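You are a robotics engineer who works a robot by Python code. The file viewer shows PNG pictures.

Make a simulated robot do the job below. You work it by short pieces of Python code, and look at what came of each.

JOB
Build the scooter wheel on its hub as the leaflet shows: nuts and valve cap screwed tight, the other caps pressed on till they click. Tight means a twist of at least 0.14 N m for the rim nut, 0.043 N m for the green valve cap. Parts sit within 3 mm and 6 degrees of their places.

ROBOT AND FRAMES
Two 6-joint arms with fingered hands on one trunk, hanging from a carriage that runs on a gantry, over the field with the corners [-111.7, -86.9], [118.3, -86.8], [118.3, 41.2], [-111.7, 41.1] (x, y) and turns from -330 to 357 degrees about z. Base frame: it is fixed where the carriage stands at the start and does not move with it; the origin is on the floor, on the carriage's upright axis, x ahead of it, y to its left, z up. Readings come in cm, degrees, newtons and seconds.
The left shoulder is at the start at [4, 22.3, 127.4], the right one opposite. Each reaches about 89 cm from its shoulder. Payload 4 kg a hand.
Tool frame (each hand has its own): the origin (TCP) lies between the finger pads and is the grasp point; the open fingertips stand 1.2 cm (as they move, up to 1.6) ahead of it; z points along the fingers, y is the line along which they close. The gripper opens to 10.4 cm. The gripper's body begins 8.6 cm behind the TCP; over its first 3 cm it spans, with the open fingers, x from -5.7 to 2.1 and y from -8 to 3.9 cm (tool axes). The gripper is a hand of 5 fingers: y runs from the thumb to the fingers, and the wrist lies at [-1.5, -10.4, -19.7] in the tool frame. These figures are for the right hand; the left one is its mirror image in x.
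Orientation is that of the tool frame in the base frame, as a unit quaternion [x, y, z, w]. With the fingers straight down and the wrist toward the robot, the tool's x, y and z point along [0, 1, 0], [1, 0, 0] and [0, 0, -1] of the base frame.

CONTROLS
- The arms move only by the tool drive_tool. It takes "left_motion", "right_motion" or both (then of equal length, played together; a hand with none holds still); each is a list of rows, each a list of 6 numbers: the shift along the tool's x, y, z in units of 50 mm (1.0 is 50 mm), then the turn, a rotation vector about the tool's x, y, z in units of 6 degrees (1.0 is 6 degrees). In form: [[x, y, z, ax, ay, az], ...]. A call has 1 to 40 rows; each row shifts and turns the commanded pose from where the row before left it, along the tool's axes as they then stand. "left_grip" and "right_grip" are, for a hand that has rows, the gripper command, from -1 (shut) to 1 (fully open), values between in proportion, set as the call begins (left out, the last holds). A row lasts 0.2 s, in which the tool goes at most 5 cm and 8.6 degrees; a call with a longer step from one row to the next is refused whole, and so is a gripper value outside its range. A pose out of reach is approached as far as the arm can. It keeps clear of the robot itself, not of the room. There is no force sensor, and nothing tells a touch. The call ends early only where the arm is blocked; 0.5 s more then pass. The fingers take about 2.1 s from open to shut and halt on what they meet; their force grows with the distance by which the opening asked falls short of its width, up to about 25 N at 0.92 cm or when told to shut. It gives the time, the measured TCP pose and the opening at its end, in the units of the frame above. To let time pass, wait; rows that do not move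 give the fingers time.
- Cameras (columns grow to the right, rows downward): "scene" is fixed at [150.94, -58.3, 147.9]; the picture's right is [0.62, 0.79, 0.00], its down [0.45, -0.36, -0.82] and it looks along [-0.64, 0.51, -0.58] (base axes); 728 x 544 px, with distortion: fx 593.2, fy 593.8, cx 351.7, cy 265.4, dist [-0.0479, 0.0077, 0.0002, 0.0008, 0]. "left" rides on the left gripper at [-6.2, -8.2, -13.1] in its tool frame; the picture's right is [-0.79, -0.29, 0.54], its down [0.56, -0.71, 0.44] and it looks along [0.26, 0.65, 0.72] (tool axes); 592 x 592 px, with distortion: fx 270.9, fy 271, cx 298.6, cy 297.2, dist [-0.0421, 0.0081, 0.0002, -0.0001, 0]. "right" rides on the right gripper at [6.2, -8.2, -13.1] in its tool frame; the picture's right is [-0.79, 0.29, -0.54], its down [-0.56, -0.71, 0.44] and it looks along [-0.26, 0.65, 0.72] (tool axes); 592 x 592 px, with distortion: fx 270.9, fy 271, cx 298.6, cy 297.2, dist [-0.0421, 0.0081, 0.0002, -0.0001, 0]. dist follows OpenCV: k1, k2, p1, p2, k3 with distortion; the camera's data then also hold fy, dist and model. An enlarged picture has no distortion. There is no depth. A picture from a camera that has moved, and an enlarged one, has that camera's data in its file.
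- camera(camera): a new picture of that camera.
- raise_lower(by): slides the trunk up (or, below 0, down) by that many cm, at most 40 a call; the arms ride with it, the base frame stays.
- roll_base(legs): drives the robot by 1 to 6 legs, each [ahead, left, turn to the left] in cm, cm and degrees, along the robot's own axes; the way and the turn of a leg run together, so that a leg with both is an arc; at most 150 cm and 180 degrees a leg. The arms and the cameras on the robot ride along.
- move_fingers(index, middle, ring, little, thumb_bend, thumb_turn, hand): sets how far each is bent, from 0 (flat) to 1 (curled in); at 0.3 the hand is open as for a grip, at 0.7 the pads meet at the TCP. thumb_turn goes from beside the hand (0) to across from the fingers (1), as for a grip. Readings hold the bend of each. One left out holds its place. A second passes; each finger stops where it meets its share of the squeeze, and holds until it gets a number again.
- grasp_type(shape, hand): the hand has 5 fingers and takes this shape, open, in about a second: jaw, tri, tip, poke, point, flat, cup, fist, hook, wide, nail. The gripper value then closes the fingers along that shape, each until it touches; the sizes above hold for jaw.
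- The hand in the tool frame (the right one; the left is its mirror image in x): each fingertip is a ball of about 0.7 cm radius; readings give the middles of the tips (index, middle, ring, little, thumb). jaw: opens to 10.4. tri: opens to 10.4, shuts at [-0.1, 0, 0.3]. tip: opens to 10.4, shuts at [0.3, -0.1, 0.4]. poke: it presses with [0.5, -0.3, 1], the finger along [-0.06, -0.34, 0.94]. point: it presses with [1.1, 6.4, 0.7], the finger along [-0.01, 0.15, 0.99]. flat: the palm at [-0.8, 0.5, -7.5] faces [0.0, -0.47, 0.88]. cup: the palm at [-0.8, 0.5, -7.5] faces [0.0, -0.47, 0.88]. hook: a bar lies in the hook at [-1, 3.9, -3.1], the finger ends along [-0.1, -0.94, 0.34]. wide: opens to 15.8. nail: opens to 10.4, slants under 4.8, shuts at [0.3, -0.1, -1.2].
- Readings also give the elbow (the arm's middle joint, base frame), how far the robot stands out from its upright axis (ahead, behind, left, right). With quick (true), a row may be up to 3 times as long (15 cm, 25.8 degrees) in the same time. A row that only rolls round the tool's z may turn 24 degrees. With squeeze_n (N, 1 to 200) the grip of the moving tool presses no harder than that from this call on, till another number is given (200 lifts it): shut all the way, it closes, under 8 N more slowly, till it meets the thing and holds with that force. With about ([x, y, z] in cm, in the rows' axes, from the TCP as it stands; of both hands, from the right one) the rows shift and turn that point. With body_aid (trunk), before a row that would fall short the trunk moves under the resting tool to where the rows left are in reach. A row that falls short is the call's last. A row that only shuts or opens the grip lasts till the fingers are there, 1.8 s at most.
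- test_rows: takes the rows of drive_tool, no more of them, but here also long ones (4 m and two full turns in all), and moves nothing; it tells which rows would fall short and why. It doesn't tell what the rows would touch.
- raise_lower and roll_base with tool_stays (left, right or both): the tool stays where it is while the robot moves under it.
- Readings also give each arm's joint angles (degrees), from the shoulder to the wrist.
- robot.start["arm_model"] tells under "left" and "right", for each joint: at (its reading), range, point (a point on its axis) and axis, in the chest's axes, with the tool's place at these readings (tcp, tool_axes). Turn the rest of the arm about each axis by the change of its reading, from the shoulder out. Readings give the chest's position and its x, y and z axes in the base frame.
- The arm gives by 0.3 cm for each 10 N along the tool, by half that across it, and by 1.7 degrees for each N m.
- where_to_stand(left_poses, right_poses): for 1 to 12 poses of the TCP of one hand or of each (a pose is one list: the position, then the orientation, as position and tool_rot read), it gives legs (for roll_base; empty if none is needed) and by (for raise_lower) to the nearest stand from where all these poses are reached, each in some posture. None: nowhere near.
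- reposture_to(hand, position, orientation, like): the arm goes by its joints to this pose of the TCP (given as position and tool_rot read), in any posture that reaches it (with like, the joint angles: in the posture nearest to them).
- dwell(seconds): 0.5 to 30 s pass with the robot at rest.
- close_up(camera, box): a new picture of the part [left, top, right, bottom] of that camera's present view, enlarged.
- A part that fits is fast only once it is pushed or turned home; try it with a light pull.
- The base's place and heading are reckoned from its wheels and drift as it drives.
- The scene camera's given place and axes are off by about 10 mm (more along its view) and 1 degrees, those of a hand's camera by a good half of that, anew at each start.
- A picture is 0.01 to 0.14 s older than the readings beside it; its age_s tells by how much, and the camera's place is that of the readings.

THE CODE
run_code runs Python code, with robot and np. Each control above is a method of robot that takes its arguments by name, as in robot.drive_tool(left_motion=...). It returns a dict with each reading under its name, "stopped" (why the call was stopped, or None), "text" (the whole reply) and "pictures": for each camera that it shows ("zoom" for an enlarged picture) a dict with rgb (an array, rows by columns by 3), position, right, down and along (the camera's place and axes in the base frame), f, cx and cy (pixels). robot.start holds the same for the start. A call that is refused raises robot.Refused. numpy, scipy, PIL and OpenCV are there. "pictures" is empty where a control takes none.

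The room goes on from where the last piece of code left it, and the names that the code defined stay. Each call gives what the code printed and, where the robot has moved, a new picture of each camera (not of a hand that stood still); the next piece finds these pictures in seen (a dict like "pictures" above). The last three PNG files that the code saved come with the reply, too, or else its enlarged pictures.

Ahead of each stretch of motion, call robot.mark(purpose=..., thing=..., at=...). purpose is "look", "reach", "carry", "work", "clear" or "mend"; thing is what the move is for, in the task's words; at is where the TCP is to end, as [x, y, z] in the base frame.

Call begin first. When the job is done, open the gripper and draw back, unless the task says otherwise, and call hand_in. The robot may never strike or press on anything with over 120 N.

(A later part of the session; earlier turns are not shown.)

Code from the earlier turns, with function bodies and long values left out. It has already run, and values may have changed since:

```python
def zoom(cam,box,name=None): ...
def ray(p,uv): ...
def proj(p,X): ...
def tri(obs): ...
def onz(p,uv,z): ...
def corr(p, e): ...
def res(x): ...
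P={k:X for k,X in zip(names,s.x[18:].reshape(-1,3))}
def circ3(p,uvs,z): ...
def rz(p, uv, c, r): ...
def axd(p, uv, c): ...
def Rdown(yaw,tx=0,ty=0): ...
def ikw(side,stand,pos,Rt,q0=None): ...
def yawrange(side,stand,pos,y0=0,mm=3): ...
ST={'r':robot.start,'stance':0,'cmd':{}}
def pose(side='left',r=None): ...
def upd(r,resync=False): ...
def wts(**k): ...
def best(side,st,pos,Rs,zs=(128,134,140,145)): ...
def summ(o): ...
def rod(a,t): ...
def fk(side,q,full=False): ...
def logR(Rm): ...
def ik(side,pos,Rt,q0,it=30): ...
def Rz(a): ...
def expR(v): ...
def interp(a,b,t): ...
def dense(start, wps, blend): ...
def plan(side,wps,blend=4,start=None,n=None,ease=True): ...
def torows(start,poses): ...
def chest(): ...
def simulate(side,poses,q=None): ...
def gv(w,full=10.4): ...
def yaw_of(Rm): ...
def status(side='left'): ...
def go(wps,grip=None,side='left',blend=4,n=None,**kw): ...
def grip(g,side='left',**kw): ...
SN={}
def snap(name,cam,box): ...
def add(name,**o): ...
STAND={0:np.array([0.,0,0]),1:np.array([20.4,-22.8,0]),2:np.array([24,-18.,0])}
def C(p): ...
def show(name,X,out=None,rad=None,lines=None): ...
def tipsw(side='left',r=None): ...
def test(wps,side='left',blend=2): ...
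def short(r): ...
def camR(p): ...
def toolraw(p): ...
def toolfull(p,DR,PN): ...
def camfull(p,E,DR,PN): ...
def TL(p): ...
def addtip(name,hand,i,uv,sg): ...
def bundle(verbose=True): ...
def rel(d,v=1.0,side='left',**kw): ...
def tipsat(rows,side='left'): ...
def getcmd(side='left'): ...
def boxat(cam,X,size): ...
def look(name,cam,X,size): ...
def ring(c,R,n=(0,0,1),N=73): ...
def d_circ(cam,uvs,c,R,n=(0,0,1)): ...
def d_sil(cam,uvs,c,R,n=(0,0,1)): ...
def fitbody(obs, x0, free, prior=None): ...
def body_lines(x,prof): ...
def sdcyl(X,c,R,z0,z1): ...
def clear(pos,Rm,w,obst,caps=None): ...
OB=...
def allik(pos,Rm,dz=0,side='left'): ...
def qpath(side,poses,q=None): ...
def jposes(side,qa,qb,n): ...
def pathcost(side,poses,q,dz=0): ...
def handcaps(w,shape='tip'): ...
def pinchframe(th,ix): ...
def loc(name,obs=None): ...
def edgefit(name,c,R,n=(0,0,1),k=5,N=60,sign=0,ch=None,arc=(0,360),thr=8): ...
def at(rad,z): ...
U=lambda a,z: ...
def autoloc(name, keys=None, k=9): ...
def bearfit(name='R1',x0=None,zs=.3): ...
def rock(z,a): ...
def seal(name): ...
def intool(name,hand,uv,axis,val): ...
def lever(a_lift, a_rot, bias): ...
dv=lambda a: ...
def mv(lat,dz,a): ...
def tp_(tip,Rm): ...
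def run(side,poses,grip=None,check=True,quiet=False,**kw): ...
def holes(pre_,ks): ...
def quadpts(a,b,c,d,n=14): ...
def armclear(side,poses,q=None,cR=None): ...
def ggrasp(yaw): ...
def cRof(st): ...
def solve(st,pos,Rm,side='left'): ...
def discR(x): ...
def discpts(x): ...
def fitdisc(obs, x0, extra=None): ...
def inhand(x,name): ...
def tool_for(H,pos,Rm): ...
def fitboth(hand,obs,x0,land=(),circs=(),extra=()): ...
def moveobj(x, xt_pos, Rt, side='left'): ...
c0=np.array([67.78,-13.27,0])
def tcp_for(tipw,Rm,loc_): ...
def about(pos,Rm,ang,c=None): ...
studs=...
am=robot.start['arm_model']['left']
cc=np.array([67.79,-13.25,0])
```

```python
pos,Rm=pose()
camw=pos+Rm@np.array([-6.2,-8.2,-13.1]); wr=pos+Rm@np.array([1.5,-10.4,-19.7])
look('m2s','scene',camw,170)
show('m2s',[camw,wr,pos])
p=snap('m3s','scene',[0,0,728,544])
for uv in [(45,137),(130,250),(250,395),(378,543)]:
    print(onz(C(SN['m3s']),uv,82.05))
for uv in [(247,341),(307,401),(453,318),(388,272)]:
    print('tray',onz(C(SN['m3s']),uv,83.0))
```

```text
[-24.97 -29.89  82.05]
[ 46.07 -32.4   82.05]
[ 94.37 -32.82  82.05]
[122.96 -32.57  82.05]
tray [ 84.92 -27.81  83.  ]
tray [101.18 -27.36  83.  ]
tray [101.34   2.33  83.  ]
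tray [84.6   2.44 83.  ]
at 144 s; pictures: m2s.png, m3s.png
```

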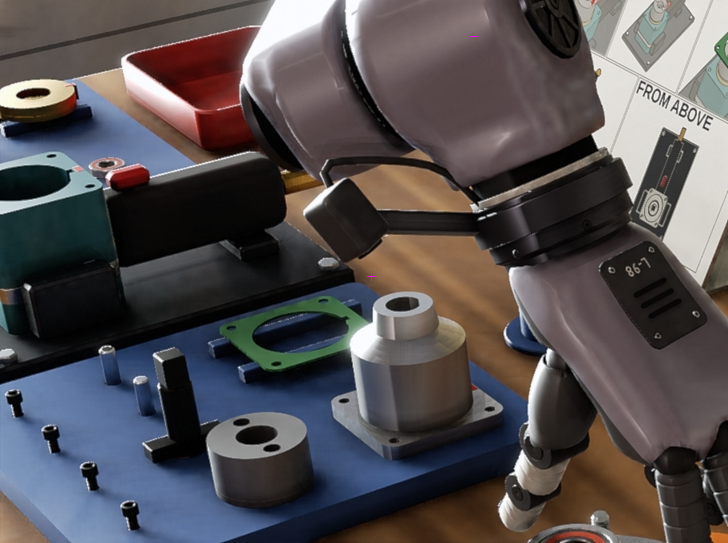

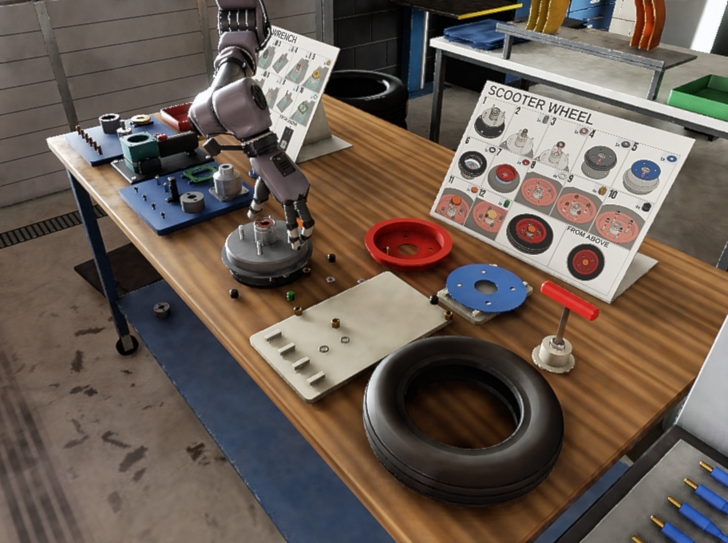

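```python
def pinch_pose(mid,u,alpha,ix,th,side_idx_down=True,roll=0.0):
    """pinch line horizontal, perpendicular to azimuth u; approach pitched alpha below horizontal (90=vertical). left hand."""
    ix=np.array(ix,float);th=np.array(th,float)
    yl=(ix-th)/np.linalg.norm(ix-th); zl=np.array([0,0,1.])-yl*yl[2]; zl/=np.linalg.norm(zl); xl=np.cross(yl,zl)
    L=np.c_[xl,yl,zl]
    a=np.radians(alpha); U=np.array([np.cos(np.radians(u)),np.sin(np.radians(u)),0]); k=np.array([0,0,1.])
    z=np.cos(a)*U-np.sin(a)*k
    x=np.sin(a)*U+np.cos(a)*k
    if not side_idx_down: x=-x
    y=np.cross(z,x)
    W=np.c_[x,y,z]
    if roll: W=W@Rz(roll)
    Rm=W@L.T
    return np.array(mid)-Rm@((ix+th)/2),Rm
def caps_ext(w):
    c=list(handcaps(w))
    c.append(('cam',np.array([-6.9,-9.9,-15.0]),2.0)); c.append(('cam',np.array([-6.2,-8.2,-13.1]),0.8))
    for t in np.linspace(0,1,5): c.append(('body',np.array([1.5,-10.4,-19.7])*(1-t)+t*np.array([1.5,-3,-10]),4.6 if t<0.6 else 3.8))
    return c
def sdcyl(X,c,R,z0,z1):
    dr=np.hypot(X[:,0]-c[0],X[:,1]-c[1])-R; dz=np.maximum(z0-X[:,2],X[:,2]-z1)
    return np.hypot(np.maximum(dr,0),np.maximum(dz,0))+np.minimum(np.maximum(dr,dz),0)
def sdbox(X,lo,hi):
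    d=np.maximum(np.array(lo)-X,X-np.array(hi)); return np.linalg.norm(np.maximum(d,0),axis=1)+np.minimum(d.max(1),0)
OBS={'lip':('c',cc,8.6,85.3,85.65),'wall':('c',cc,7.55,85.3,87.9),'base':('c',cc,7.5,82,82.95),'boss':('c',cc,2,82,91.62),
 'table':('b',(-30,-32.4,70),(130,45,82.05)),'tray':('b',(84.2,-27.6,82),(101.3,2.4,83.05)),'ribs':('b',(87,-27,82),(100,-21.5,84.2)),
 'bolt3':('c',P['bolt3'],0.62,82,83.4),'bolt1':('c',P['bolt1'],0.62,82,83.4),'bolt2':('c',P['bolt2'],0.62,82,83.4)}
for k_,s_ in studs.items(): OBS['stud'+k_]=('c',s_,0.4,87,90.57)
for k_,r_ in [('green_top',0.62),('cap1_top',0.76),('cap2_top',0.76),('nut1',0.72),('nut2',0.72),('nut3',0.72),('nut4',0.72),('cap4',0.76),('cap3',0.76)]:
    OBS[k_]=('c',P[k_].copy(),r_,82,P[k_][2]+0.05)
OBS['orange']=('c',(59.9,-2),2.4,82,83.3)
def clr(pos,Rm,caps,skip=(),top=4,obs=None):
    obs=OBS if obs is None else obs
    X=pos+np.array([c[1] for c in caps])@Rm.T; rr=np.array([c[2] for c in caps]); out=[]
    for k,o in obs.items():
        if k in skip: continue
        d=(sdcyl(X,*o[1:]) if o[0]=='c' else sdbox(X,*o[1:]))-rr; i=d.argmin(); out.append((round(float(d[i]),2),k,caps[i][0]))
    return sorted(out)[:top]
cap3=np.array([74.15,-16.05,0])
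ix=[-0.53,1.47,0.4];th=[0,-1.62,0.33]
for u in (136,146,156,166,176):
  for al in (22,26,30,34):
    p_,R_=pinch_pose(cap3+[0,0,83.78]-0.12*np.r_[dv(u)[:2],0],u,al,ix,th)
    sol=allik(p_,R_,0) 
    print(u,al,clr(p_,R_,caps_ext(1.5),skip=('cap3','green_top'),top=5),[ (dz,len(allik(p_,R_,dz))) for dz in (-10,-20)])
```

```text
136 22 [(-0.78, 'table', 'cam'), (-0.15, 'lip', 'th'), (0.08, 'base', 'th'), (0.27, 'wall', 'th'), (0.87, 'bolt3', 'idx')] [(-10, 0), (-20, 0)]
136 26 [(-0.32, 'lip', 'th'), (0.08, 'base', 'th'), (0.17, 'wall', 'th'), (0.27, 'table', 'cam'), (0.87, 'bolt3', 'idx')] [(-10, 0), (-20, 0)]
136 30 [(-0.49, 'lip', 'th'), (0.06, 'wall', 'th'), (0.08, 'base', 'th'), (0.87, 'bolt3', 'idx'), (0.98, 'table', 'th')] [(-10, 0), (-20, 0)]
136 34 [(-0.66, 'lip', 'th'), (-0.06, 'wall', 'th'), (0.08, 'base', 'th'), (0.87, 'bolt3', 'idx'), (0.98, 'table', 'th')] [(-10, 0), (-20, 0)]
146 22 [(-1.32, 'table', 'cam'), (0.0, 'lip', 'th'), (0.08, 'base', 'th'), (0.41, 'wall', 'th'), (0.62, 'bolt3', 'idx')] [(-10, 0), (-20, 0)]
146 26 [(-0.75, 'table', 'cam'), (-0.14, 'lip', 'th'), (0.08, 'base', 'th'), (0.34, 'wall', 'th'), (0.62, 'bolt3', 'idx')] [(-10, 0), (-20, 0)]
146 30 [(-0.28, 'lip', 'th'), (0.08, 'base', 'th'), (0.26, 'wall', 'th'), (0.33, 'table', 'cam'), (0.62, 'bolt3', 'idx')] [(-10, 0), (-20, 0)]
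146 34 [(-0.43, 'lip', 'th'), (0.08, 'base', 'th'), (0.16, 'wall', 'th'), (0.62, 'bolt3', 'idx'), (0.98, 'table', 'th')] [(-10, 0), (-20, 0)]
156 22 [(-2.19, 'table', 'cam'), (0.08, 'base', 'th'), (0.11, 'lip', 'idx'), (0.39, 'bolt3', 'idx'), (0.49, 'tray', 'cam')] [(-10, 0), (-20, 0)]
156 26 [(-0.99, 'table', 'cam'), (0.01, 'lip', 'idx'), (0.08, 'base', 'th'), (0.39, 'bolt3', 'idx'), (0.49, 'wall', 'th')] [(-10, 0), (-20, 0)]
156 30 [(-0.1, 'lip', 'idx'), (0.08, 'base', 'th'), (0.21, 'table', 'cam'), (0.39, 'bolt3', 'idx'), (0.42, 'wall', 'th')] [(-10, 0), (-20, 0)]
156 34 [(-0.23, 'lip', 'idx'), (0.08, 'base', 'th'), (0.26, 'wall', 'ring'), (0.39, 'bolt3', 'idx'), (0.98, 'table', 'th')] [(-10, 0), (-20, 0)]
166 22 [(-2.19, 'table', 'cam'), (-0.87, 'ribs', 'cam'), (-0.87, 'tray', 'cam'), (-0.04, 'lip', 'idx'), (0.08, 'base', 'th')] [(-10, 0), (-20, 0)]
166 26 [(-0.99, 'table', 'cam'), (-0.98, 'ribs', 'cam'), (-0.73, 'tray', 'cam'), (-0.18, 'lip', 'idx'), (0.08, 'base', 'th')] [(-10, 0), (-20, 0)]
166 30 [(-0.82, 'ribs', 'cam'), (-0.31, 'lip', 'idx'), (-0.23, 'tray', 'cam'), (0.08, 'base', 'th'), (0.2, 'bolt3', 'idx')] [(-10, 0), (-20, 0)]
166 34 [(-0.45, 'lip', 'idx'), (0.08, 'base', 'th'), (0.08, 'wall', 'ring'), (0.2, 'bolt3', 'idx'), (0.23, 'ribs', 'cam')] [(-10, 0), (-20, 0)]
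176 22 [(-2.19, 'table', 'cam'), (-1.86, 'ribs', 'cam'), (-1.86, 'tray', 'cam'), (-0.22, 'lip', 'idx'), (0.04, 'bolt3', 'idx')] [(-10, 0), (-20, 0)]
176 26 [(-2.86, 'ribs', 'cam'), (-1.99, 'tray', 'cam'), (-0.99, 'table', 'cam'), (-0.38, 'lip', 'idx'), (0.05, 'bolt3', 'idx')] [(-10, 0), (-20, 0)]
176 30 [(-1.94, 'ribs', 'cam'), (-0.79, 'tray', 'cam'), (-0.55, 'lip', 'idx'), (-0.0, 'wall', 'ring'), (0.06, 'bolt3', 'idx')] [(-10, 0), (-20, 0)]
176 34 [(-0.74, 'ribs', 'cam'), (-0.71, 'lip', 'idx'), (-0.13, 'wall', 'mid'), (0.06, 'bolt3', 'idx'), (0.11, 'base', 'th')] [(-10, 0), (-20, 0)]
at 144 s; pictures: none, as the robot has not moved
```

```python
from scipy.spatial.transform import Rotation as Rot
def p7(p_,R_): return [float(x) for x in np.r_[p_,Rot.from_matrix(R_).as_quat()]]
for down in (True,False):
 for u in (146,156,166):
  for al in (32,38,44):
    p_,R_=pinch_pose(cap3+[0,0,83.78]-0.12*np.r_[dv(u)[:2],0],u,al,ix,th,down)
    sols=[(dz,[np.round(s[0] if isinstance(s,tuple) else s).astype(int).tolist() for s in allik(p_,R_,dz)]) for dz in (0,-10,-20)]
    w=robot.where_to_stand(left_poses=[p7(p_,R_)])
    print(down,u,al,clr(p_,R_,caps_ext(1.5),skip=('cap3','green_top','base'),top=3),[s for s in sols if s[1]],w.get('legs'),w.get('by'))
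```

```text
True 146 32 [(-0.35, 'lip', 'th'), (0.21, 'wall', 'th'), (0.62, 'bolt3', 'idx')] [] [[0.0, 0.0, -15.0]] -40.0
True 146 38 [(-0.57, 'lip', 'th'), (0.07, 'wall', 'th'), (0.62, 'bolt3', 'idx')] [] [[0.0, 0.0, -15.0]] -40.0
True 146 44 [(-0.78, 'lip', 'th'), (-0.07, 'wall', 'th'), (0.62, 'bolt3', 'idx')] [(-10, [[35, -2, 0, 20, -34, -109, 97, 115]])] [[0.0, 0.0, -15.0]] -40.0
True 156 32 [(-0.17, 'lip', 'idx'), (0.36, 'wall', 'ring'), (0.39, 'bolt3', 'idx')] [] [[0.0, 0.0, -15.0]] -40.0
True 156 38 [(-0.36, 'lip', 'idx'), (0.1, 'wall', 'ring'), (0.39, 'bolt3', 'idx')] [] [[0.0, 0.0, -15.0]] -40.0
True 156 44 [(-0.55, 'lip', 'idx'), (-0.04, 'wall', 'mid'), (0.39, 'bolt3', 'idx')] [(-10, [[44, 10, 0, 14, 153, 110, -88, 119], [43, 10, 0, 17, 153, 112, -88, 118]])] [[0.0, 0.0, -15.0]] -40.0
True 166 32 [(-0.38, 'lip', 'idx'), (-0.29, 'ribs', 'cam'), (0.15, 'wall', 'ring')] [] [[0.0, 0.0, -15.0]] -40.0
True 166 38 [(-0.57, 'lip', 'idx'), (-0.0, 'wall', 'ring'), (0.2, 'bolt3', 'idx')] [] [[0.0, 0.0, -15.0]] -40.0
True 166 44 [(-0.73, 'lip', 'idx'), (-0.3, 'wall', 'mid'), (0.2, 'bolt3', 'idx')] [] [[0.0, 0.0, -15.0]] -40.0
False 146 32 [(-1.18, 'table', 'lit'), (-0.46, 'lip', 'idx'), (0.14, 'wall', 'idx')] [(-20, [[44, 27, 0, 8, -138, 115, 94, 111]])] [[0.0, 0.0, -15.0]] -40.0
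False 146 38 [(-0.63, 'lip', 'idx'), (-0.44, 'table', 'lit'), (-0.0, 'wall', 'idx')] [] [] -50.0
False 146 44 [(-0.79, 'lip', 'idx'), (-0.16, 'wall', 'idx'), (0.3, 'table', 'lit')] [] [] -40.0
False 156 32 [(-1.18, 'table', 'lit'), (-0.43, 'lip', 'th'), (0.1, 'tray', 'lit')] [(-20, [[36, 30, 0, 19, -124, 115, 105, 108]])] [[7.5, 7.5, 0.0]] -30.0
False 156 38 [(-0.6, 'lip', 'th'), (-0.44, 'table', 'lit'), (0.11, 'wall', 'th')] [(-20, [[28, 31, 0, 34, -117, 113, 109, 106]])] [] -50.0
False 156 44 [(-0.77, 'lip', 'th'), (-0.02, 'wall', 'th'), (0.3, 'table', 'lit')] [(-20, [[23, 32, 0, 44, -113, 111, 111, 105]])] [] -40.0
False 166 32 [(-1.18, 'table', 'lit'), (-0.68, 'lip', 'th'), (-0.33, 'tray', 'lit')] [(-20, [[24, 29, 0, 56, 80, -115, -38, 105], [28, 32, 0, 27, -111, 111, 115, 107]])] [] -50.0
False 166 38 [(-0.88, 'lip', 'th'), (-0.44, 'table', 'lit'), (-0.14, 'wall', 'th')] [(-20, [[19, 31, 0, 66, 81, -111, -37, 104], [22, 33, 0, 39, -107, 108, 117, 105]])] [] -40.0
False 166 44 [(-1.03, 'lip', 'th'), (-0.29, 'wall', 'th'), (0.13, 'bolt3', 'th')] [(-10, [[28, 24, 0, 38, 66, -100, -61, 114], [46, 23, 0, 4, 57, -92, -78, 121]]), (-20, [[14, 33, 0, 75, 82, -106, -37, 104], [17, 35, 0, 48, -104, 104, 119, 105]])] [] -40.0
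at 144 s; pictures: scene
```

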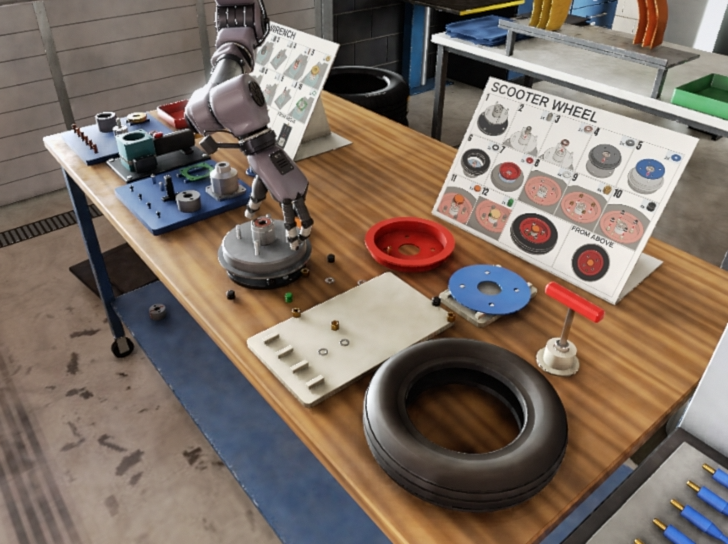

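```python
p3,R3=pinch_pose(cap3+[0,0,83.78]-0.12*np.r_[dv(156)[:2],0],156,35,ix,th,True)
p3b,R3b=pinch_pose(cap3+[0,0,83.78]-0.12*np.r_[dv(156)[:2],0],160,42,ix,th,False)
res=[]
for x in (28,32,36,40,44,48):
  for y in (-21.5,):
    for h in (-65,-55,-45,-35,-25):
      for nm,(p_,R_),q0 in [('idx',(p3,R3),[30,0,0,40,-27,-100,92]),('pky',(p3b,R3b),[20,30,0,60,70,-100,-50])]:
        best=None
        for z in range(128,162,2):
            q,ok,m=ikw('left',(x,y,h,z),p_,R_,q0)
            if ok:
                mm=min(m,q[1]+12,q[3]-10)
                if best is None or mm>best[0]: best=(round(mm,1),z,q.round().astype(int).tolist())
        if best and best[0]>2: print(nm,x,y,h,best)
```

```text
idx 28 -21.5 -65 (np.float64(5.1), 148, [18, 17, 0, 23, 1, -110, 104])
pky 28 -21.5 -65 (np.float64(37.7), 138, [-28, 57, 0, 77, 119, -76, -56])
idx 28 -21.5 -55 (np.float64(3.5), 146, [29, 10, 0, 14, -11, -108, 102])
pky 28 -21.5 -55 (np.float64(37.7), 128, [-24, 68, 0, 94, 121, -77, -42])
pky 28 -21.5 -45 (np.float64(14.1), 144, [17, 27, 0, 45, 70, -101, -64])
pky 28 -21.5 -35 (np.float64(9.8), 142, [29, 18, 0, 38, 56, -105, -66])
pky 28 -21.5 -25 (np.float64(4.6), 138, [37, 9, 0, 36, 46, -110, -65])
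idx 32 -21.5 -65 (np.float64(4.4), 150, [13, 13, 0, 28, 2, -111, 107])
pky 32 -21.5 -65 (np.float64(38.5), 142, [-27, 49, 0, 77, 111, -75, -56])
idx 32 -21.5 -55 (np.float64(3.1), 148, [21, 8, 0, 24, -10, -112, 105])
pky 32 -21.5 -55 (np.float64(39.3), 132, [-26, 60, 0, 97, 113, -76, -41])
pky 32 -21.5 -45 (np.float64(20.1), 128, [-9, 48, 0, 100, 100, -95, -29])
pky 32 -21.5 -35 (np.float64(14.7), 146, [25, 16, 0, 37, 55, -100, -69])
pky 32 -21.5 -25 (np.float64(7.9), 142, [30, 8, 0, 40, 46, -107, -65])
idx 36 -21.5 -65 (np.float64(6.2), 152, [11, 10, 0, 29, 2, -109, 111])
pky 36 -21.5 -65 (np.float64(40.0), 146, [-26, 41, 0, 75, 103, -74, -58])
idx 36 -21.5 -55 (np.float64(3.9), 150, [18, 5, 0, 26, -10, -111, 108])
pky 36 -21.5 -55 (np.float64(38.9), 136, [-27, 51, 0, 98, 104, -76, -40])
idx 36 -21.5 -45 (np.float64(5.0), 148, [26, -2, 0, 18, -20, -110, 107])
pky 36 -21.5 -45 (np.float64(26.1), 128, [-16, 50, 0, 109, 101, -89, -26])
pky 36 -21.5 -35 (np.float64(16.7), 150, [25, 13, 0, 27, 53, -93, -75])
pky 36 -21.5 -25 (np.float64(13.0), 146, [26, 6, 0, 38, 44, -102, -68])
idx 40 -21.5 -65 (np.float64(10.0), 154, [11, 7, 0, 26, 1, -105, 114])
pky 40 -21.5 -65 (np.float64(41.4), 150, [-24, 34, 0, 70, 97, -74, -61])
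idx 40 -21.5 -55 (np.float64(6.6), 152, [16, 2, 0, 25, -10, -108, 112])
pky 40 -21.5 -55 (np.float64(37.8), 140, [-27, 42, 0, 96, 95, -77, -42])
idx 40 -21.5 -45 (np.float64(6.4), 150, [22, -4, 0, 19, -20, -109, 110])
pky 40 -21.5 -45 (np.float64(28.3), 130, [-21, 46, 0, 113, 96, -87, -26])
pky 40 -21.5 -35 (np.float64(22.6), 152, [17, 11, 0, 37, 54, -92, -72])
pky 40 -21.5 -25 (np.float64(16.2), 150, [25, 4, 0, 30, 43, -94, -74])
idx 44 -21.5 -65 (np.float64(4.8), 154, [4, 3, 0, 38, 1, -110, 117])
pky 44 -21.5 -65 (np.float64(40.7), 152, [-25, 29, 0, 70, 92, -71, -62])
idx 44 -21.5 -55 (np.float64(8.5), 154, [16, -1, 0, 18, -10, -103, 116])
pky 44 -21.5 -55 (np.float64(36.8), 144, [-27, 33, 0, 93, 87, -78, -45])
idx 44 -21.5 -45 (np.float64(4.0), 152, [22, -7, 0, 14, -19, -104, 114])
pky 44 -21.5 -45 (np.float64(28.3), 132, [-25, 40, 0, 116, 89, -86, -26])
pky 44 -21.5 -35 (np.float64(21.3), 154, [11, 9, 0, 41, 53, -90, -72])
pky 44 -21.5 -25 (np.float64(14.9), 150, [13, 3, 0, 51, 43, -100, -67])
idx 48 -21.5 -65 (np.float64(10.8), 156, [5, 0, 0, 31, 0, -104, 120])
pky 48 -21.5 -65 (np.float64(37.0), 152, [-29, 26, 0, 76, 89, -69, -59])
idx 48 -21.5 -55 (np.float64(6.5), 154, [8, -4, 0, 32, -11, -108, 117])
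pky 48 -21.5 -55 (np.float64(37.3), 146, [-29, 27, 0, 93, 81, -77, -46])
idx 48 -21.5 -45 (np.float64(2.6), 152, [12, -9, 0, 30, -22, -111, 114])
pky 48 -21.5 -45 (np.float64(27.1), 152, [-11, 15, 0, 71, 65, -87, -58])
pky 48 -21.5 -35 (np.float64(20.2), 152, [-1, 8, 0, 63, 54, -94, -62])
pky 48 -21.5 -25 (np.float64(13.3), 150, [5, 1, 0, 62, 43, -101, -64])
at 144 s; pictures: none, as the robot has not moved
```

```python
p3,R3=pinch_pose(cap3+[0,0,83.78]-0.12*np.r_[dv(154)[:2],0],154,32,ix,th,True)
out=[]
for x in (30,38,46,54,62):
  for y in (-21.5,-14):
    for h in (-110,-95,-80,-65,-50):
        best=None
        for z in range(130,163,2):
          for q0 in ([20,10,0,40,0,-100,100],[-20,30,0,70,30,-100,100]):
            q,ok,m=ikw('left',(x,y,h,z),p3,R3,q0)
            if ok:
                mm=min(m,q[1]+12,q[3]-15)
                if best is None or mm>best[0]: best=(round(float(mm),1),z,q.round().astype(int).tolist())
        if best and best[0]>2: print(x,y,h,best)
```

```text
30 -21.5 -110 (19.0, 150, [-28, 28, 0, 39, 60, -96, 112])
30 -21.5 -95 (9.6, 136, [-52, 54, 0, 96, 83, -105, 142])
30 -21.5 -80 (5.1, 150, [2, 22, 0, 33, 20, -110, 107])
30 -21.5 -65 (2.6, 148, [16, 15, 0, 26, 0, -112, 103])
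30 -14 -110 (14.5, 140, [-50, 47, 0, 81, 87, -100, 136])
30 -14 -95 (11.3, 130, [-55, 72, 0, 104, 103, -99, 148])
38 -21.5 -110 (21.0, 154, [-25, 20, 0, 40, 55, -94, 118])
38 -21.5 -95 (12.1, 154, [-14, 19, 0, 42, 38, -103, 119])
38 -21.5 -80 (9.9, 154, [1, 14, 0, 31, 18, -105, 113])
38 -21.5 -65 (5.8, 152, [11, 8, 0, 27, 0, -109, 110])
38 -14 -110 (16.3, 154, [-15, 22, 0, 35, 53, -99, 119])
38 -14 -95 (11.4, 154, [-1, 19, 0, 28, 34, -104, 116])
38 -14 -80 (3.5, 152, [8, 13, 0, 31, 16, -111, 115])
46 -21.5 -110 (21.0, 156, [-25, 13, 0, 47, 51, -94, 127])
46 -21.5 -95 (12.9, 156, [-15, 12, 0, 46, 34, -102, 125])
46 -21.5 -80 (10.3, 156, [-3, 7, 0, 36, 16, -105, 120])
46 -21.5 -65 (5.2, 154, [5, 1, 0, 34, -1, -110, 116])
46 -21.5 -50 (5.3, 152, [14, -6, 0, 25, -17, -110, 113])
46 -14 -110 (16.0, 156, [-17, 16, 0, 44, 51, -99, 128])
46 -14 -95 (10.8, 156, [-4, 12, 0, 36, 33, -104, 125])
46 -14 -80 (3.5, 154, [4, 6, 0, 37, 16, -111, 123])
46 -14 -65 (2.4, 152, [14, -2, 0, 28, -1, -113, 119])
54 -21.5 -110 (18.2, 156, [-27, 6, 0, 58, 46, -96, 136])
54 -21.5 -95 (15.5, 158, [-13, 4, 0, 42, 29, -98, 129])
54 -21.5 -80 (11.7, 158, [-2, 0, 0, 31, 13, -99, 125])
54 -21.5 -65 (6.7, 156, [3, -5, 0, 31, -3, -105, 122])
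54 -14 -110 (18.7, 158, [-13, 8, 0, 42, 46, -96, 133])
54 -14 -95 (15.9, 158, [-1, 4, 0, 31, 29, -99, 129])
54 -14 -80 (9.0, 156, [4, -1, 0, 32, 13, -106, 128])
54 -14 -65 (3.9, 154, [12, -8, 0, 24, -2, -108, 125])
62 -21.5 -110 (10.4, 160, [-13, -2, 0, 34, 40, -85, 133])
62 -21.5 -95 (8.1, 160, [-4, -4, 0, 25, 25, -87, 131])
62 -21.5 -80 (4.4, 158, [-5, -8, 0, 35, 10, -98, 131])
62 -14 -110 (12.9, 156, [-19, 1, 0, 59, 42, -101, 145])
62 -14 -95 (8.6, 158, [-3, -3, 0, 37, 26, -99, 136])
62 -14 -80 (3.2, 156, [1, -9, 0, 36, 10, -105, 134])
at 144 s; pictures: none, as the robot has not moved
```

```python
OBS['red']=('c',P['redc'],8.6,82,84.65)
def tipgeo(w): return [-0.45-0.055*w,w/2+0.70,0.4],[0,-(w/2+0.80),0.33]
def tp(mid,line_az,w,lean=0.0):
    """line_az: azimuth thumb->index; lean>0 toward little-finger side, <0 toward index side"""
    ix_,th_=tipgeo(w)
    if lean>=0: return pinch_pose(mid,line_az-90,90-lean,ix_,th_,False)
    return pinch_pose(mid,line_az+90,90+lean,ix_,th_,True)
def chk(nm,mid,az,w,wo,lean,skip,dz=-9):
    p_,R_=tp(mid,az,w,lean); c,Rc=chest()
    q,ok,m=ik('left',Rc.T@(p_-c-[0,0,dz]),Rc.T@R_,[-10,15,0,90,30,-60,0])
    print(nm,az,lean,clr(p_,R_,caps_ext(wo),skip=skip,top=4),ok,q.round())
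xy=lambda k:P[k]*[1,1,0]
for az in (-100,-85,-70): chk('green',xy('green_top')+[0,0,82.88],az,1.24,2.8,0,('green_top',))
for az in (-90,-75): chk('wash1',xy('wash1')+[0,0,82.9],az,0,0,0,())
for az in (-75,-60,-45):
  for ln in (30,38): chk('nut1',xy('nut1')+[0,0,82.85],az,1.25,2.4,ln,('nut1',))
for az in (-45,-30,-15): chk('cap2',xy('cap2_top')+[0,0,82.86],az,1.5,3,0,('cap2_top',))
for az in (20,35): chk('orange',np.array([59.9,-2,82.88]),az,4.7,6.3,0,('orange',))
for az,ln in ((-130,0),(-150,0),(24,-25),(24,-35),(35,-35)): chk('cap1',xy('cap1_top')+[0,0,82.86],az,1.5,3,ln,('cap1_top',))
look('n1','scene',P['nut1'],24)
# hexagon corners
look('o1','left',np.array([59.9,-2,83]),130)
```

```text
green -100 0 [(0.06, 'table', 'th'), (1.74, 'nut2', 'ring'), (1.99, 'lip', 'th'), (2.9, 'wall', 'th')] True [ -5.  31.   0.  87.  65. -60. -60.]
green -85 0 [(0.06, 'table', 'th'), (1.07, 'lip', 'th'), (1.45, 'nut2', 'ring'), (1.83, 'wall', 'th')] True [-10.  30.   0.  92.  55. -51. -42.]
green -70 0 [(0.06, 'table', 'th'), (0.19, 'lip', 'th'), (0.79, 'wall', 'th'), (1.48, 'nut2', 'ring')] True [-13.  26.   0.  95.  39. -45. -22.]
wash1 -90 0 [(0.1, 'table', 'th'), (2.49, 'lip', 'idx'), (2.89, 'tray', 'ring'), (3.0, 'nut1', 'idx')] True [-22.  44.   0.  92.  74. -39. -49.]
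wash1 -75 0 [(0.1, 'table', 'th'), (2.78, 'tray', 'ring'), (2.83, 'cap2_top', 'th'), (3.23, 'lip', 'idx')] True [-25.  40.   0.  96.  54. -32. -23.]
nut1 -75 30 [(-0.41, 'lip', 'idx'), (-0.4, 'base', 'idx'), (0.1, 'table', 'th'), (0.5, 'wall', 'idx')] True [-11.  41.   0.  80.  88. -61. -39.]
nut1 -75 38 [(-0.4, 'base', 'idx'), (-0.08, 'lip', 'idx'), (0.11, 'table', 'th'), (0.78, 'wall', 'idx')] True [ -4.  39.   0.  69.  92. -70. -42.]
nut1 -60 30 [(-0.07, 'lip', 'th'), (-0.02, 'base', 'th'), (0.1, 'table', 'th'), (0.86, 'wall', 'th')] True [-19.  42.   0.  87.  87. -46. -25.]
nut1 -60 38 [(-0.01, 'base', 'th'), (0.11, 'table', 'th'), (0.2, 'lip', 'th'), (1.09, 'wall', 'th')] True [-14.  42.   0.  78.  97. -53. -30.]
nut1 -45 30 [(-0.76, 'lip', 'th'), (-0.55, 'base', 'th'), (0.1, 'table', 'th'), (0.2, 'wall', 'th')] True [-26.  41.   0.  94.  75. -32.  -4.]
nut1 -45 38 [(-0.54, 'base', 'th'), (-0.4, 'lip', 'th'), (0.11, 'table', 'th'), (0.49, 'wall', 'th')] True [-22.  43.   0.  87.  94. -37. -16.]
cap2 -45 0 [(0.04, 'table', 'th'), (2.06, 'lip', 'idx'), (2.96, 'wall', 'idx'), (3.01, 'nut1', 'idx')] True [-38.  33.   0. 101.  10. -25.  28.]
cap2 -30 0 [(0.04, 'table', 'th'), (2.56, 'red', 'lit'), (2.64, 'lip', 'th'), (3.57, 'wall', 'th')] True [-37.  28.   0. 101.  -7. -32.  50.]
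cap2 -15 0 [(0.04, 'table', 'th'), (1.71, 'lip', 'th'), (2.41, 'red', 'lit'), (2.5, 'wall', 'th')] True [-35.  23.   0. 101. -17. -41.  65.]
orange 20 0 [(0.07, 'table', 'th'), (3.46, 'lip', 'idx'), (4.33, 'wall', 'idx'), (4.84, 'base', 'idx')] True [-44.  -0.   0. 107. -43. -56.  90.]
orange 35 0 [(0.07, 'table', 'th'), (4.56, 'lip', 'idx'), (5.33, 'wall', 'idx'), (5.9, 'base', 'idx')] True [-40.  -3.   0. 107. -44. -67.  99.]
cap1 -130 0 [(-0.21, 'lip', 'th'), (0.04, 'table', 'th'), (0.46, 'wall', 'th'), (1.48, 'base', 'th')] True [  2.  18.   0.  87.  56. -83. -82.]
cap1 -150 0 [(0.04, 'table', 'th'), (1.0, 'lip', 'th'), (1.88, 'wall', 'th'), (2.38, 'base', 'th')] True [  10.   15.    0.   79.   53.  -96. -100.]
cap1 24 -25 [(-0.02, 'table', 'th'), (0.68, 'wall', 'lit'), (1.24, 'lip', 'ring'), (2.44, 'studd', 'lit')] True [ 10. -13.   0.  59. -59. -89.  83.]
cap1 24 -35 [(-0.04, 'table', 'th'), (1.62, 'wall', 'ring'), (1.83, 'lip', 'ring'), (2.93, 'base', 'th')] True [ 17. -13.   0.  46. -60. -94.  83.]
cap1 35 -35 [(-0.04, 'table', 'th'), (1.19, 'wall', 'ring'), (1.61, 'lip', 'ring'), (2.51, 'base', 'idx')] True [  23.  -11.    0.   39.  -53. -100.   91.]
at 144 s; pictures: n1.png, o1.png
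```

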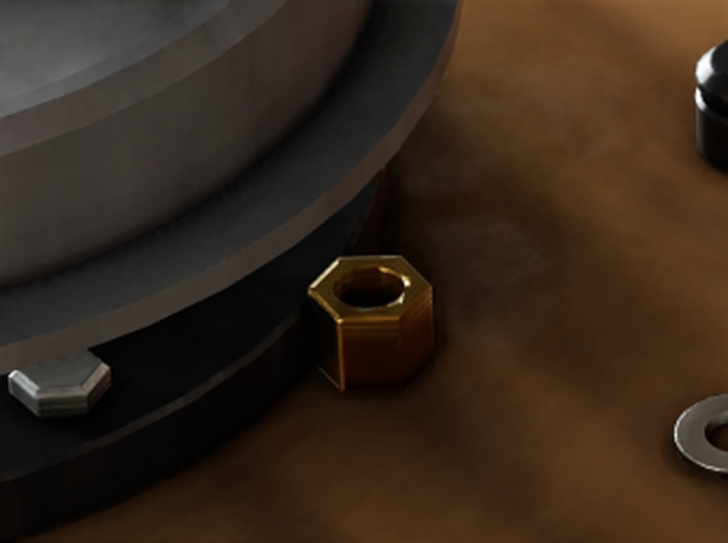

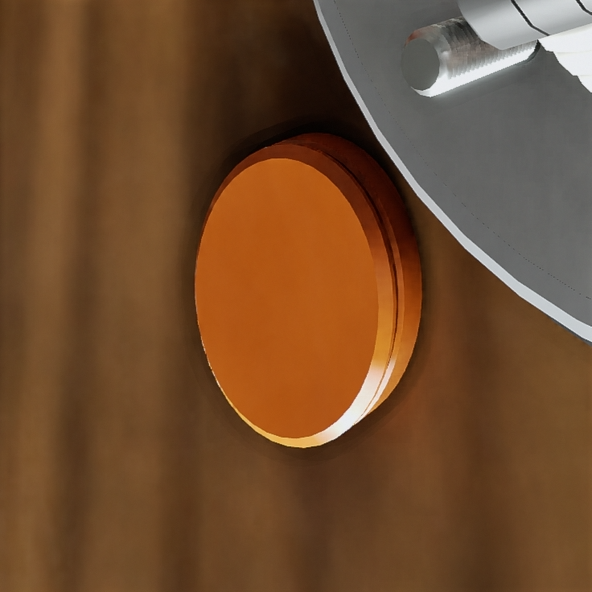

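```python
for uv in [(275,158),(378,300),(300,438),(196,290)]: print(onz(C(SN['o1']),uv,83.3))
m1=xy('cap1_top')+[0,0,82.86]; pg,Rg=tp(m1,-150,1.5)
robot.mark(purpose='reach',thing='black nut cap lying where the tyre will overhang',at=[float(v) for v in pg])
cp,cR=ST['cmd']['left']
go([(cp+[0.8,0.2,3.2],Rdown(12,6,0),2.0,8),(np.array([73,-17,98.5]),Rdown(-68),3,8),(pg+[0,0,17.5],Rg,3,8)],blend=3)
upd(robot.raise_lower(by=-11)); ST['cmd']['left']=getcmd()
upd(robot.grasp_type(shape='tip',hand='left')); status()
go([(pg+[0,0,2.2],Rg,0.9)],grip=gv(3.0),squeeze_n=8)
print(ST['r']['left_fingertips'])
look('p1','left',m1,110); show('p1',[P['cap1_top'],P['cap1_top']-[0,0,1.2]]+tipsw()[:1]+tipsw()[4:])
```

```text
[62.16 -1.77 83.3 ]
[59.88 -4.04 83.3 ]
[57.79 -2.1  83.3 ]
[59.98  0.34 83.3 ]
left t 148.5 pos [ 72.3  -23.42 100.78] yaw -139.8 dev [ 0.01 -0.04  0.06] rot dev [-0.09 -0.03  0.14] w 9.99 q [   7.   20.    0.   97.   60. -104.  -86.] chest z 151.37
left t 151.3 pos [ 72.17 -23.31  89.9 ] yaw -139.7 dev [-0.09  0.02  0.08] rot dev [-0.05 -0.1   0.2 ] w 9.57 q [   7.   20.    0.   97.   60. -104.  -86.] chest z 140.35
left t 153.7 pos [ 72.3  -23.45  85.48] yaw -140.2 dev [ 0.01 -0.07  0.06] rot dev [ 0.    0.17 -0.22] w 3.19 q [   8.   17.    0.   88.   56. -101.  -93.] chest z 140.35
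[[-0.66, 1.91, 0.31], [0.95, -0.39, -4.81], [2.58, -0.68, -5.56], [4.19, -0.92, -6.1], [0.01, -2.27, 0.3]]
at 154 s; pictures: scene, right, left, p1.png
```

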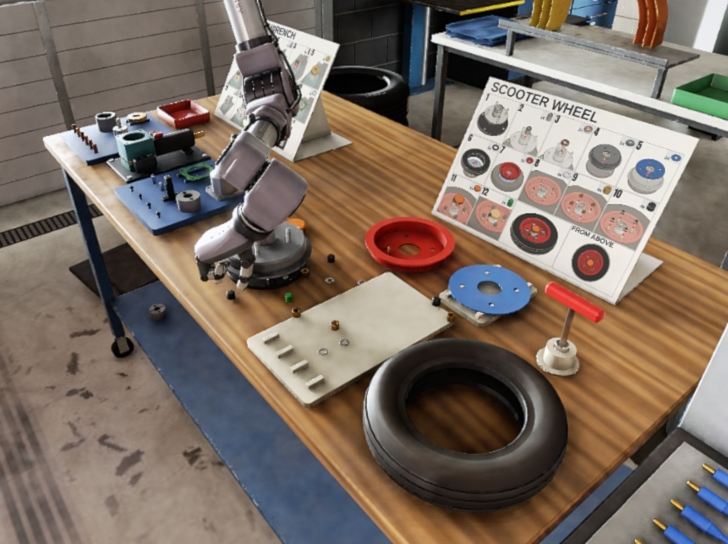

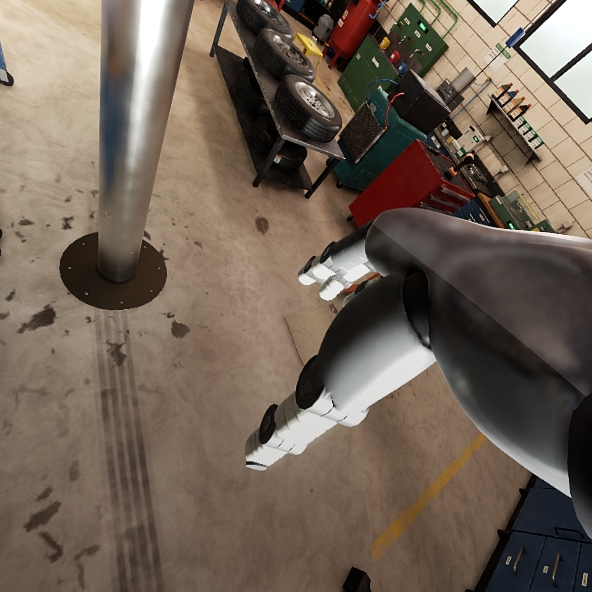

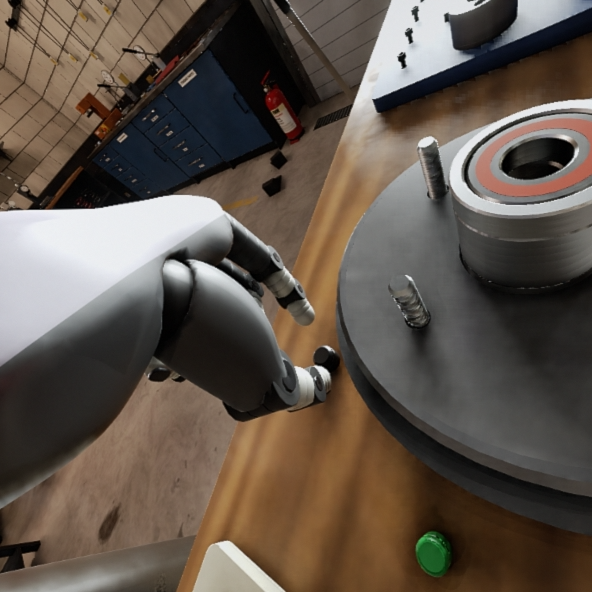

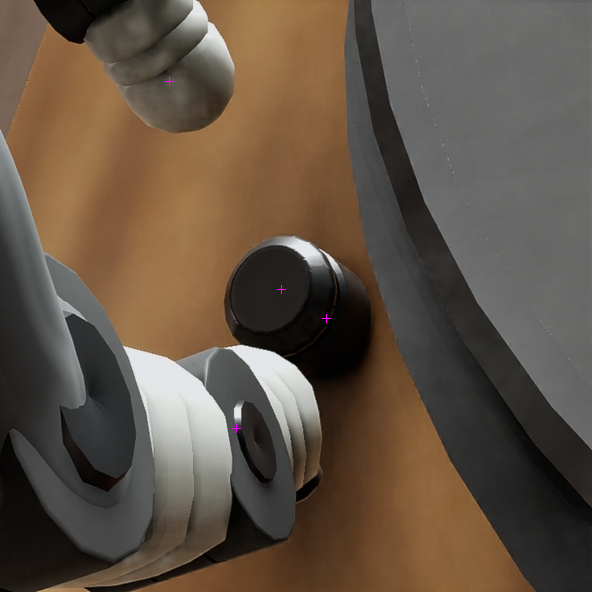

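```python
def F(v): return [round(float(x),2) for x in v]
def pinch(sq=8):
    r=robot.drive_tool(left_motion=[[0]*6],left_grip=-1,squeeze_n=sq); upd(r); status(); print('tips',r['left_fingertips'][0],r['left_fingertips'][4]); return r['left_grip_width']
go([(pg,Rg,0.8)])
w=pinch()
if 1.0<w<1.8:
    s1=np.array([89,-9,83.90]); p2,R2=tp(s1,-100,1.5)
    robot.mark(purpose='carry',thing='black nut cap, to the tray until it is needed',at=F(p2))
    go([(pg+[0.6,-0.5,3.2],Rg,1.5),(p2+[-1,-1,3.0],R2,3.2,8),(p2+[0,0,0.7],R2,1.2),(p2,R2,0.5)],blend=3)
    look('p2','left',s1,110)
```

```text
left t 155.0 pos [ 72.14 -23.4   83.27] yaw -140.2 dev [-0.15 -0.02  0.05] rot dev [ 0.    0.17 -0.22] w 3.03 q [  9.  16.   0.  84.  54. -99. -96.] chest z 140.35
left t 156.3 pos [ 72.17 -23.38  83.29] yaw -140.2 dev [-0.12 -0.    0.07] rot dev [-0.04  0.07 -0.22] w 1.26 q [  9.  16.   0.  84.  54. -99. -96.] chest z 140.35
tips [-0.59, 0.95, 0.33] [0.02, -1.49, 0.17]
left t 159.4 pos [89.25 -9.14 84.36] yaw -89.9 dev [-0.02 -0.1   0.1 ] rot dev [0.04 0.   0.05] w 0.85 q [  7.  41.   0.  68.  78. -66. -74.] chest z 140.35
at 159 s; pictures: scene, left, p2.png
```

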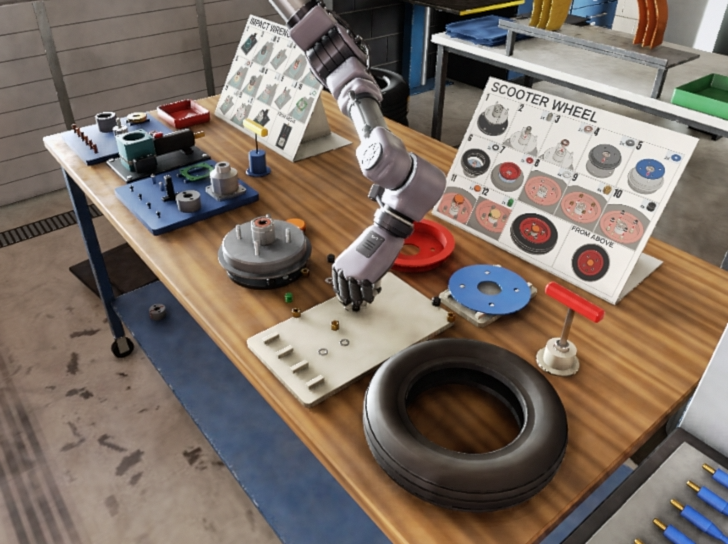

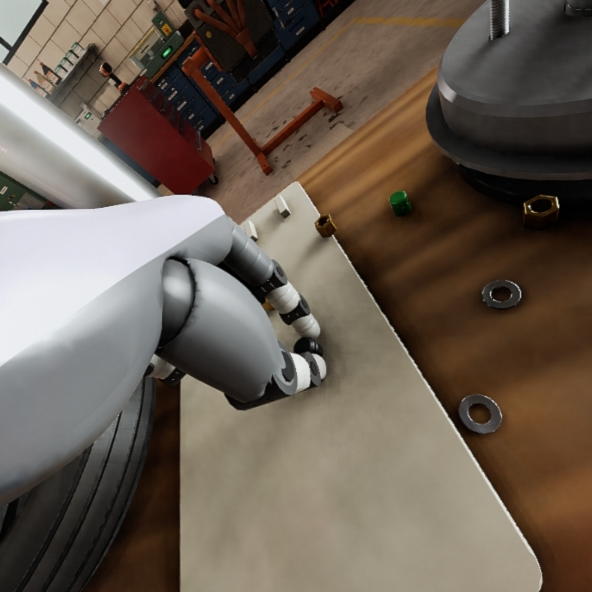

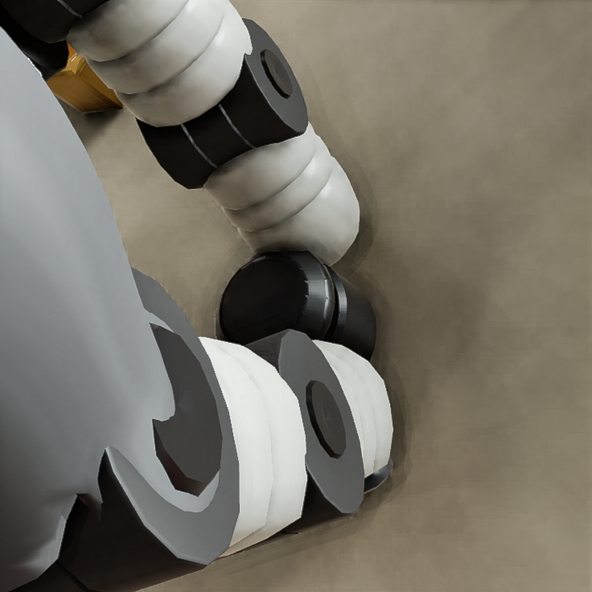

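```python
print(ST['r']['left_fingertips'],ST['r']['left_bend'])
look('p3','scene',s1,40)
look('p4','left',s1,60); show('p4',tipsw()[:1]+tipsw()[4:],lines=[ring(np.array([89,-9.1,83.05]),0.76),ring(np.array([89,-9.1,84.3]),0.55)])
```

```text
[[-0.59, 0.95, 0.33], [0.99, -0.26, -5.56], [2.66, -0.48, -6.3], [4.08, -0.77, -6.89], [0.03, -1.55, 0.21]] [0.68, 0.99, 1.0, 1.0, 0.64, 1.0]
at 159 s; pictures: p3.png, p4.png
```

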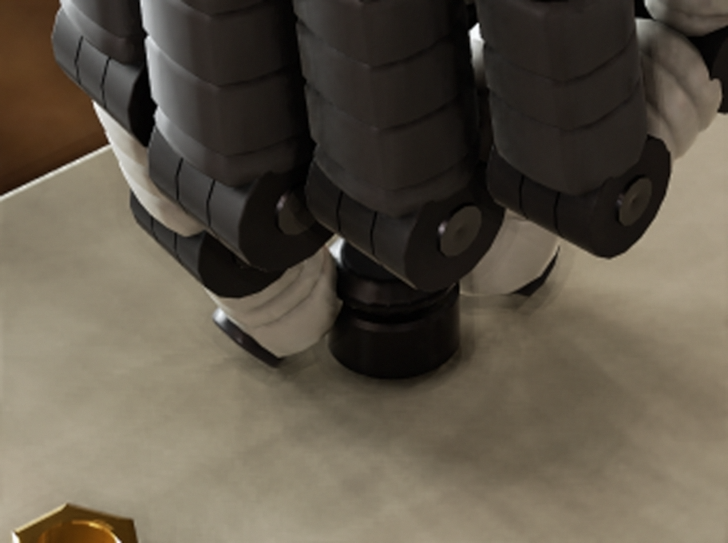

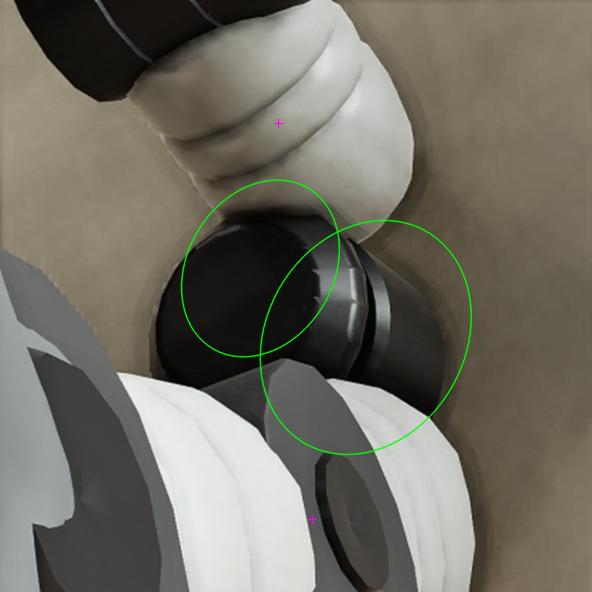

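```python
def letgo(w):
    r=robot.drive_tool(left_motion=[[0]*6],left_grip=gv(w)); upd(r); return r
def tipgeo(w): return [-0.5-0.055*w,w/2+0.40,0.35],[0,-(w/2+0.85),0.25]
robot.mark(purpose='clear',thing='black nut cap',at=F(p2+[0,0,3]))
letgo(2.9)
mg=xy('green_top')+[0,0,82.92]; pg,Rg=tp(mg,-92,1.24)
robot.mark(purpose='reach',thing='green valve cap lying where the tyre will overhang',at=F(pg))
go([(p2+[-0.3,-0.2,3.2],R2,1.5),(pg+[0.5,0.3,4.0],Rg,3,8),(pg+[0,0,1.8],Rg,1.2),(pg,Rg,0.7)],blend=3)
w=pinch()
look('p5','left',mg,110)
tw=tipsw(); print(np.linalg.norm(tw[0]-tw[4]))
if 2.0<np.linalg.norm(tw[0]-tw[4])<2.9:
    s2=np.array([94.3,-9,83.95]); p2,R2=tp(s2,-65,1.24)
    robot.mark(purpose='carry',thing='green valve cap, to the tray until it is needed',at=F(p2))
    go([(pg+[0.4,0.2,3.8],Rg,1.6),(p2+[-0.8,-0.3,3.0],R2,3.2,8),(p2+[0,0,0.7],R2,1.2),(p2,R2,0.5)],blend=3)
    look('p6','left',s2,110)
```

```text
left t 163.6 pos [ 79.48 -15.75  83.25] yaw -79.2 dev [-0.02  0.08  0.02] rot dev [ 0.05 -0.06 -0.06] w 2.78 q [-10.  32.   0.  95.  59. -54. -46.] chest z 140.35
left t 165.3 pos [ 79.5  -15.73  83.22] yaw -79.2 dev [ 0.    0.1  -0.01] rot dev [ 0.05 -0.06 -0.06] w 0.57 q [-10.  32.   0.  95.  59. -54. -46.] chest z 140.35
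tips [-0.66, 0.76, 0.38] [0.0, -1.41, 0.28]
2.2703523955544873
left t 168.1 pos [94.66 -8.89 84.23] yaw -52.2 dev [ 0.    0.1  -0.03] rot dev [ 0.05  0.02 -0.04] w 0.63 q [  4.  38.   0.  71.  60. -45. -33.] chest z 140.35
at 168 s; pictures: scene, left, p5.png, p6.png
```

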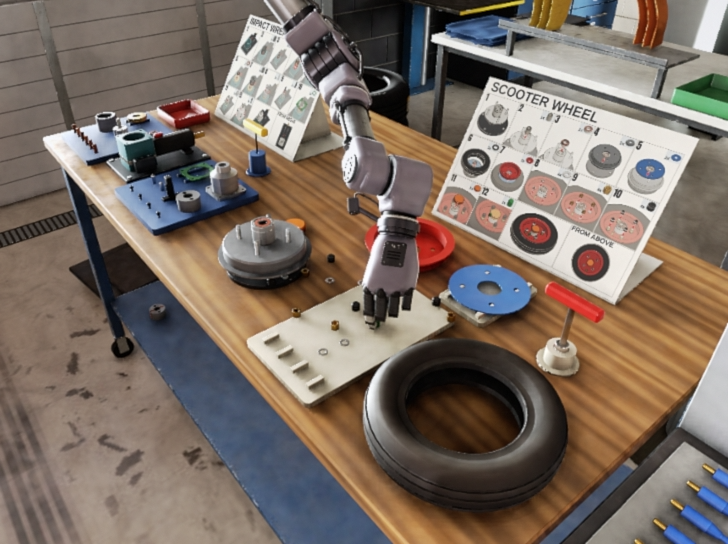

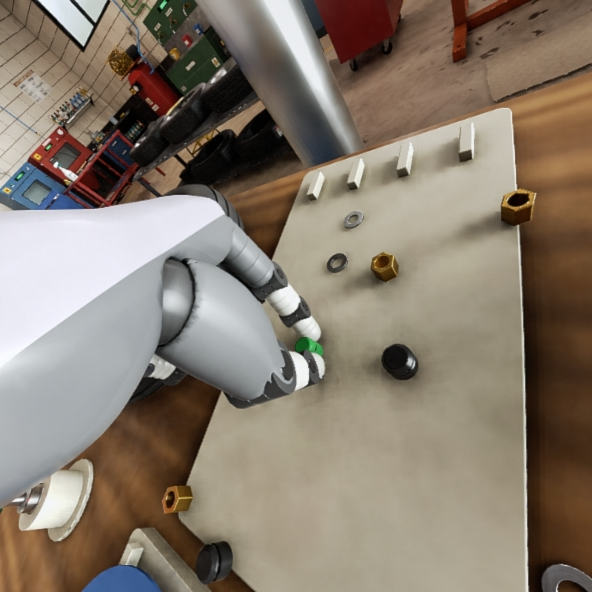

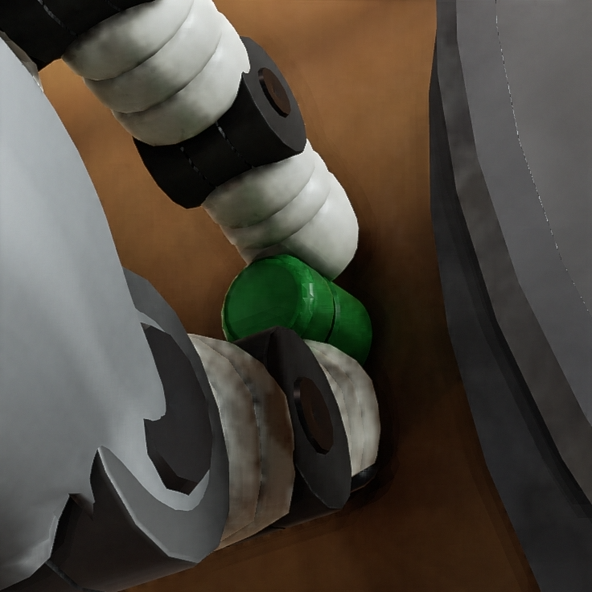

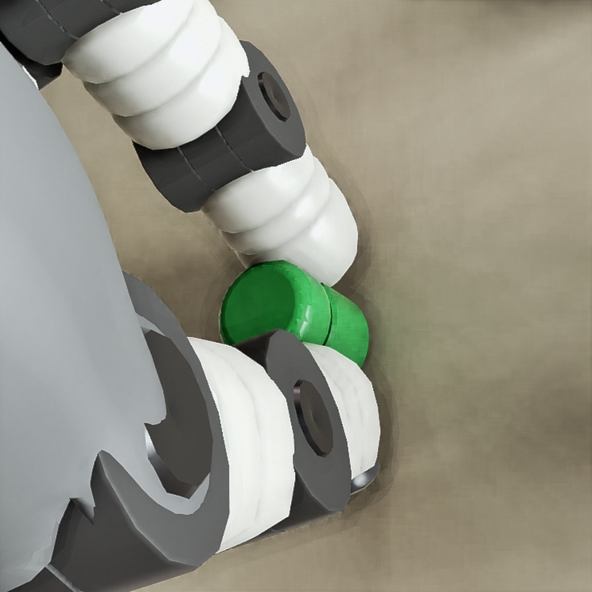

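```python
robot.mark(purpose='clear',thing='green valve cap',at=F(p2+[0,0,3]))
letgo(2.6)
go([(p2+[-0.3,0.0,2.4],R2,1.4)],quiet=True)
mw=xy('wash1')+[0,0,82.78]; pg,Rg=tp(mw,-93,0.0)
robot.mark(purpose='reach',thing='washer lying where the tyre will overhang',at=F(pg))
go([(pg+[4,-0.5,4.0],Rg,2.6,8),(pg+[0,0,1.8],Rg,1.4),(pg+[0,0,0.9],Rg,0.6)],blend=3,grip=gv(0.1))
print(ST['r']['left_fingertips'])
look('p7','left',mw,110); show('p7',[P['wash1']]+tipsw()[:1]+tipsw()[4:]+[t*[1,1,0]+[0,0,82.2] for t in (tipsw()[0],tipsw()[4])])
print(tipsw()[0],tipsw()[4])
```

```text
left t 173.3 pos [79.22 -6.7  83.87] yaw -70.9 dev [ 0.03  0.05 -0.12] rot dev [-0.24  0.2   0.19] w 0.0 q [-26.  48.   0.  98.  75. -35. -42.] chest z 140.35
[[-0.62, 0.34, 0.41], [1.05, -0.39, -5.55], [2.68, -0.63, -6.41], [4.17, -0.87, -6.8], [0.19, -0.36, 0.28]]
[78.74 -7.25 83.51] [79.28 -6.32 83.56]
at 173 s; pictures: scene, left, p7.png
```

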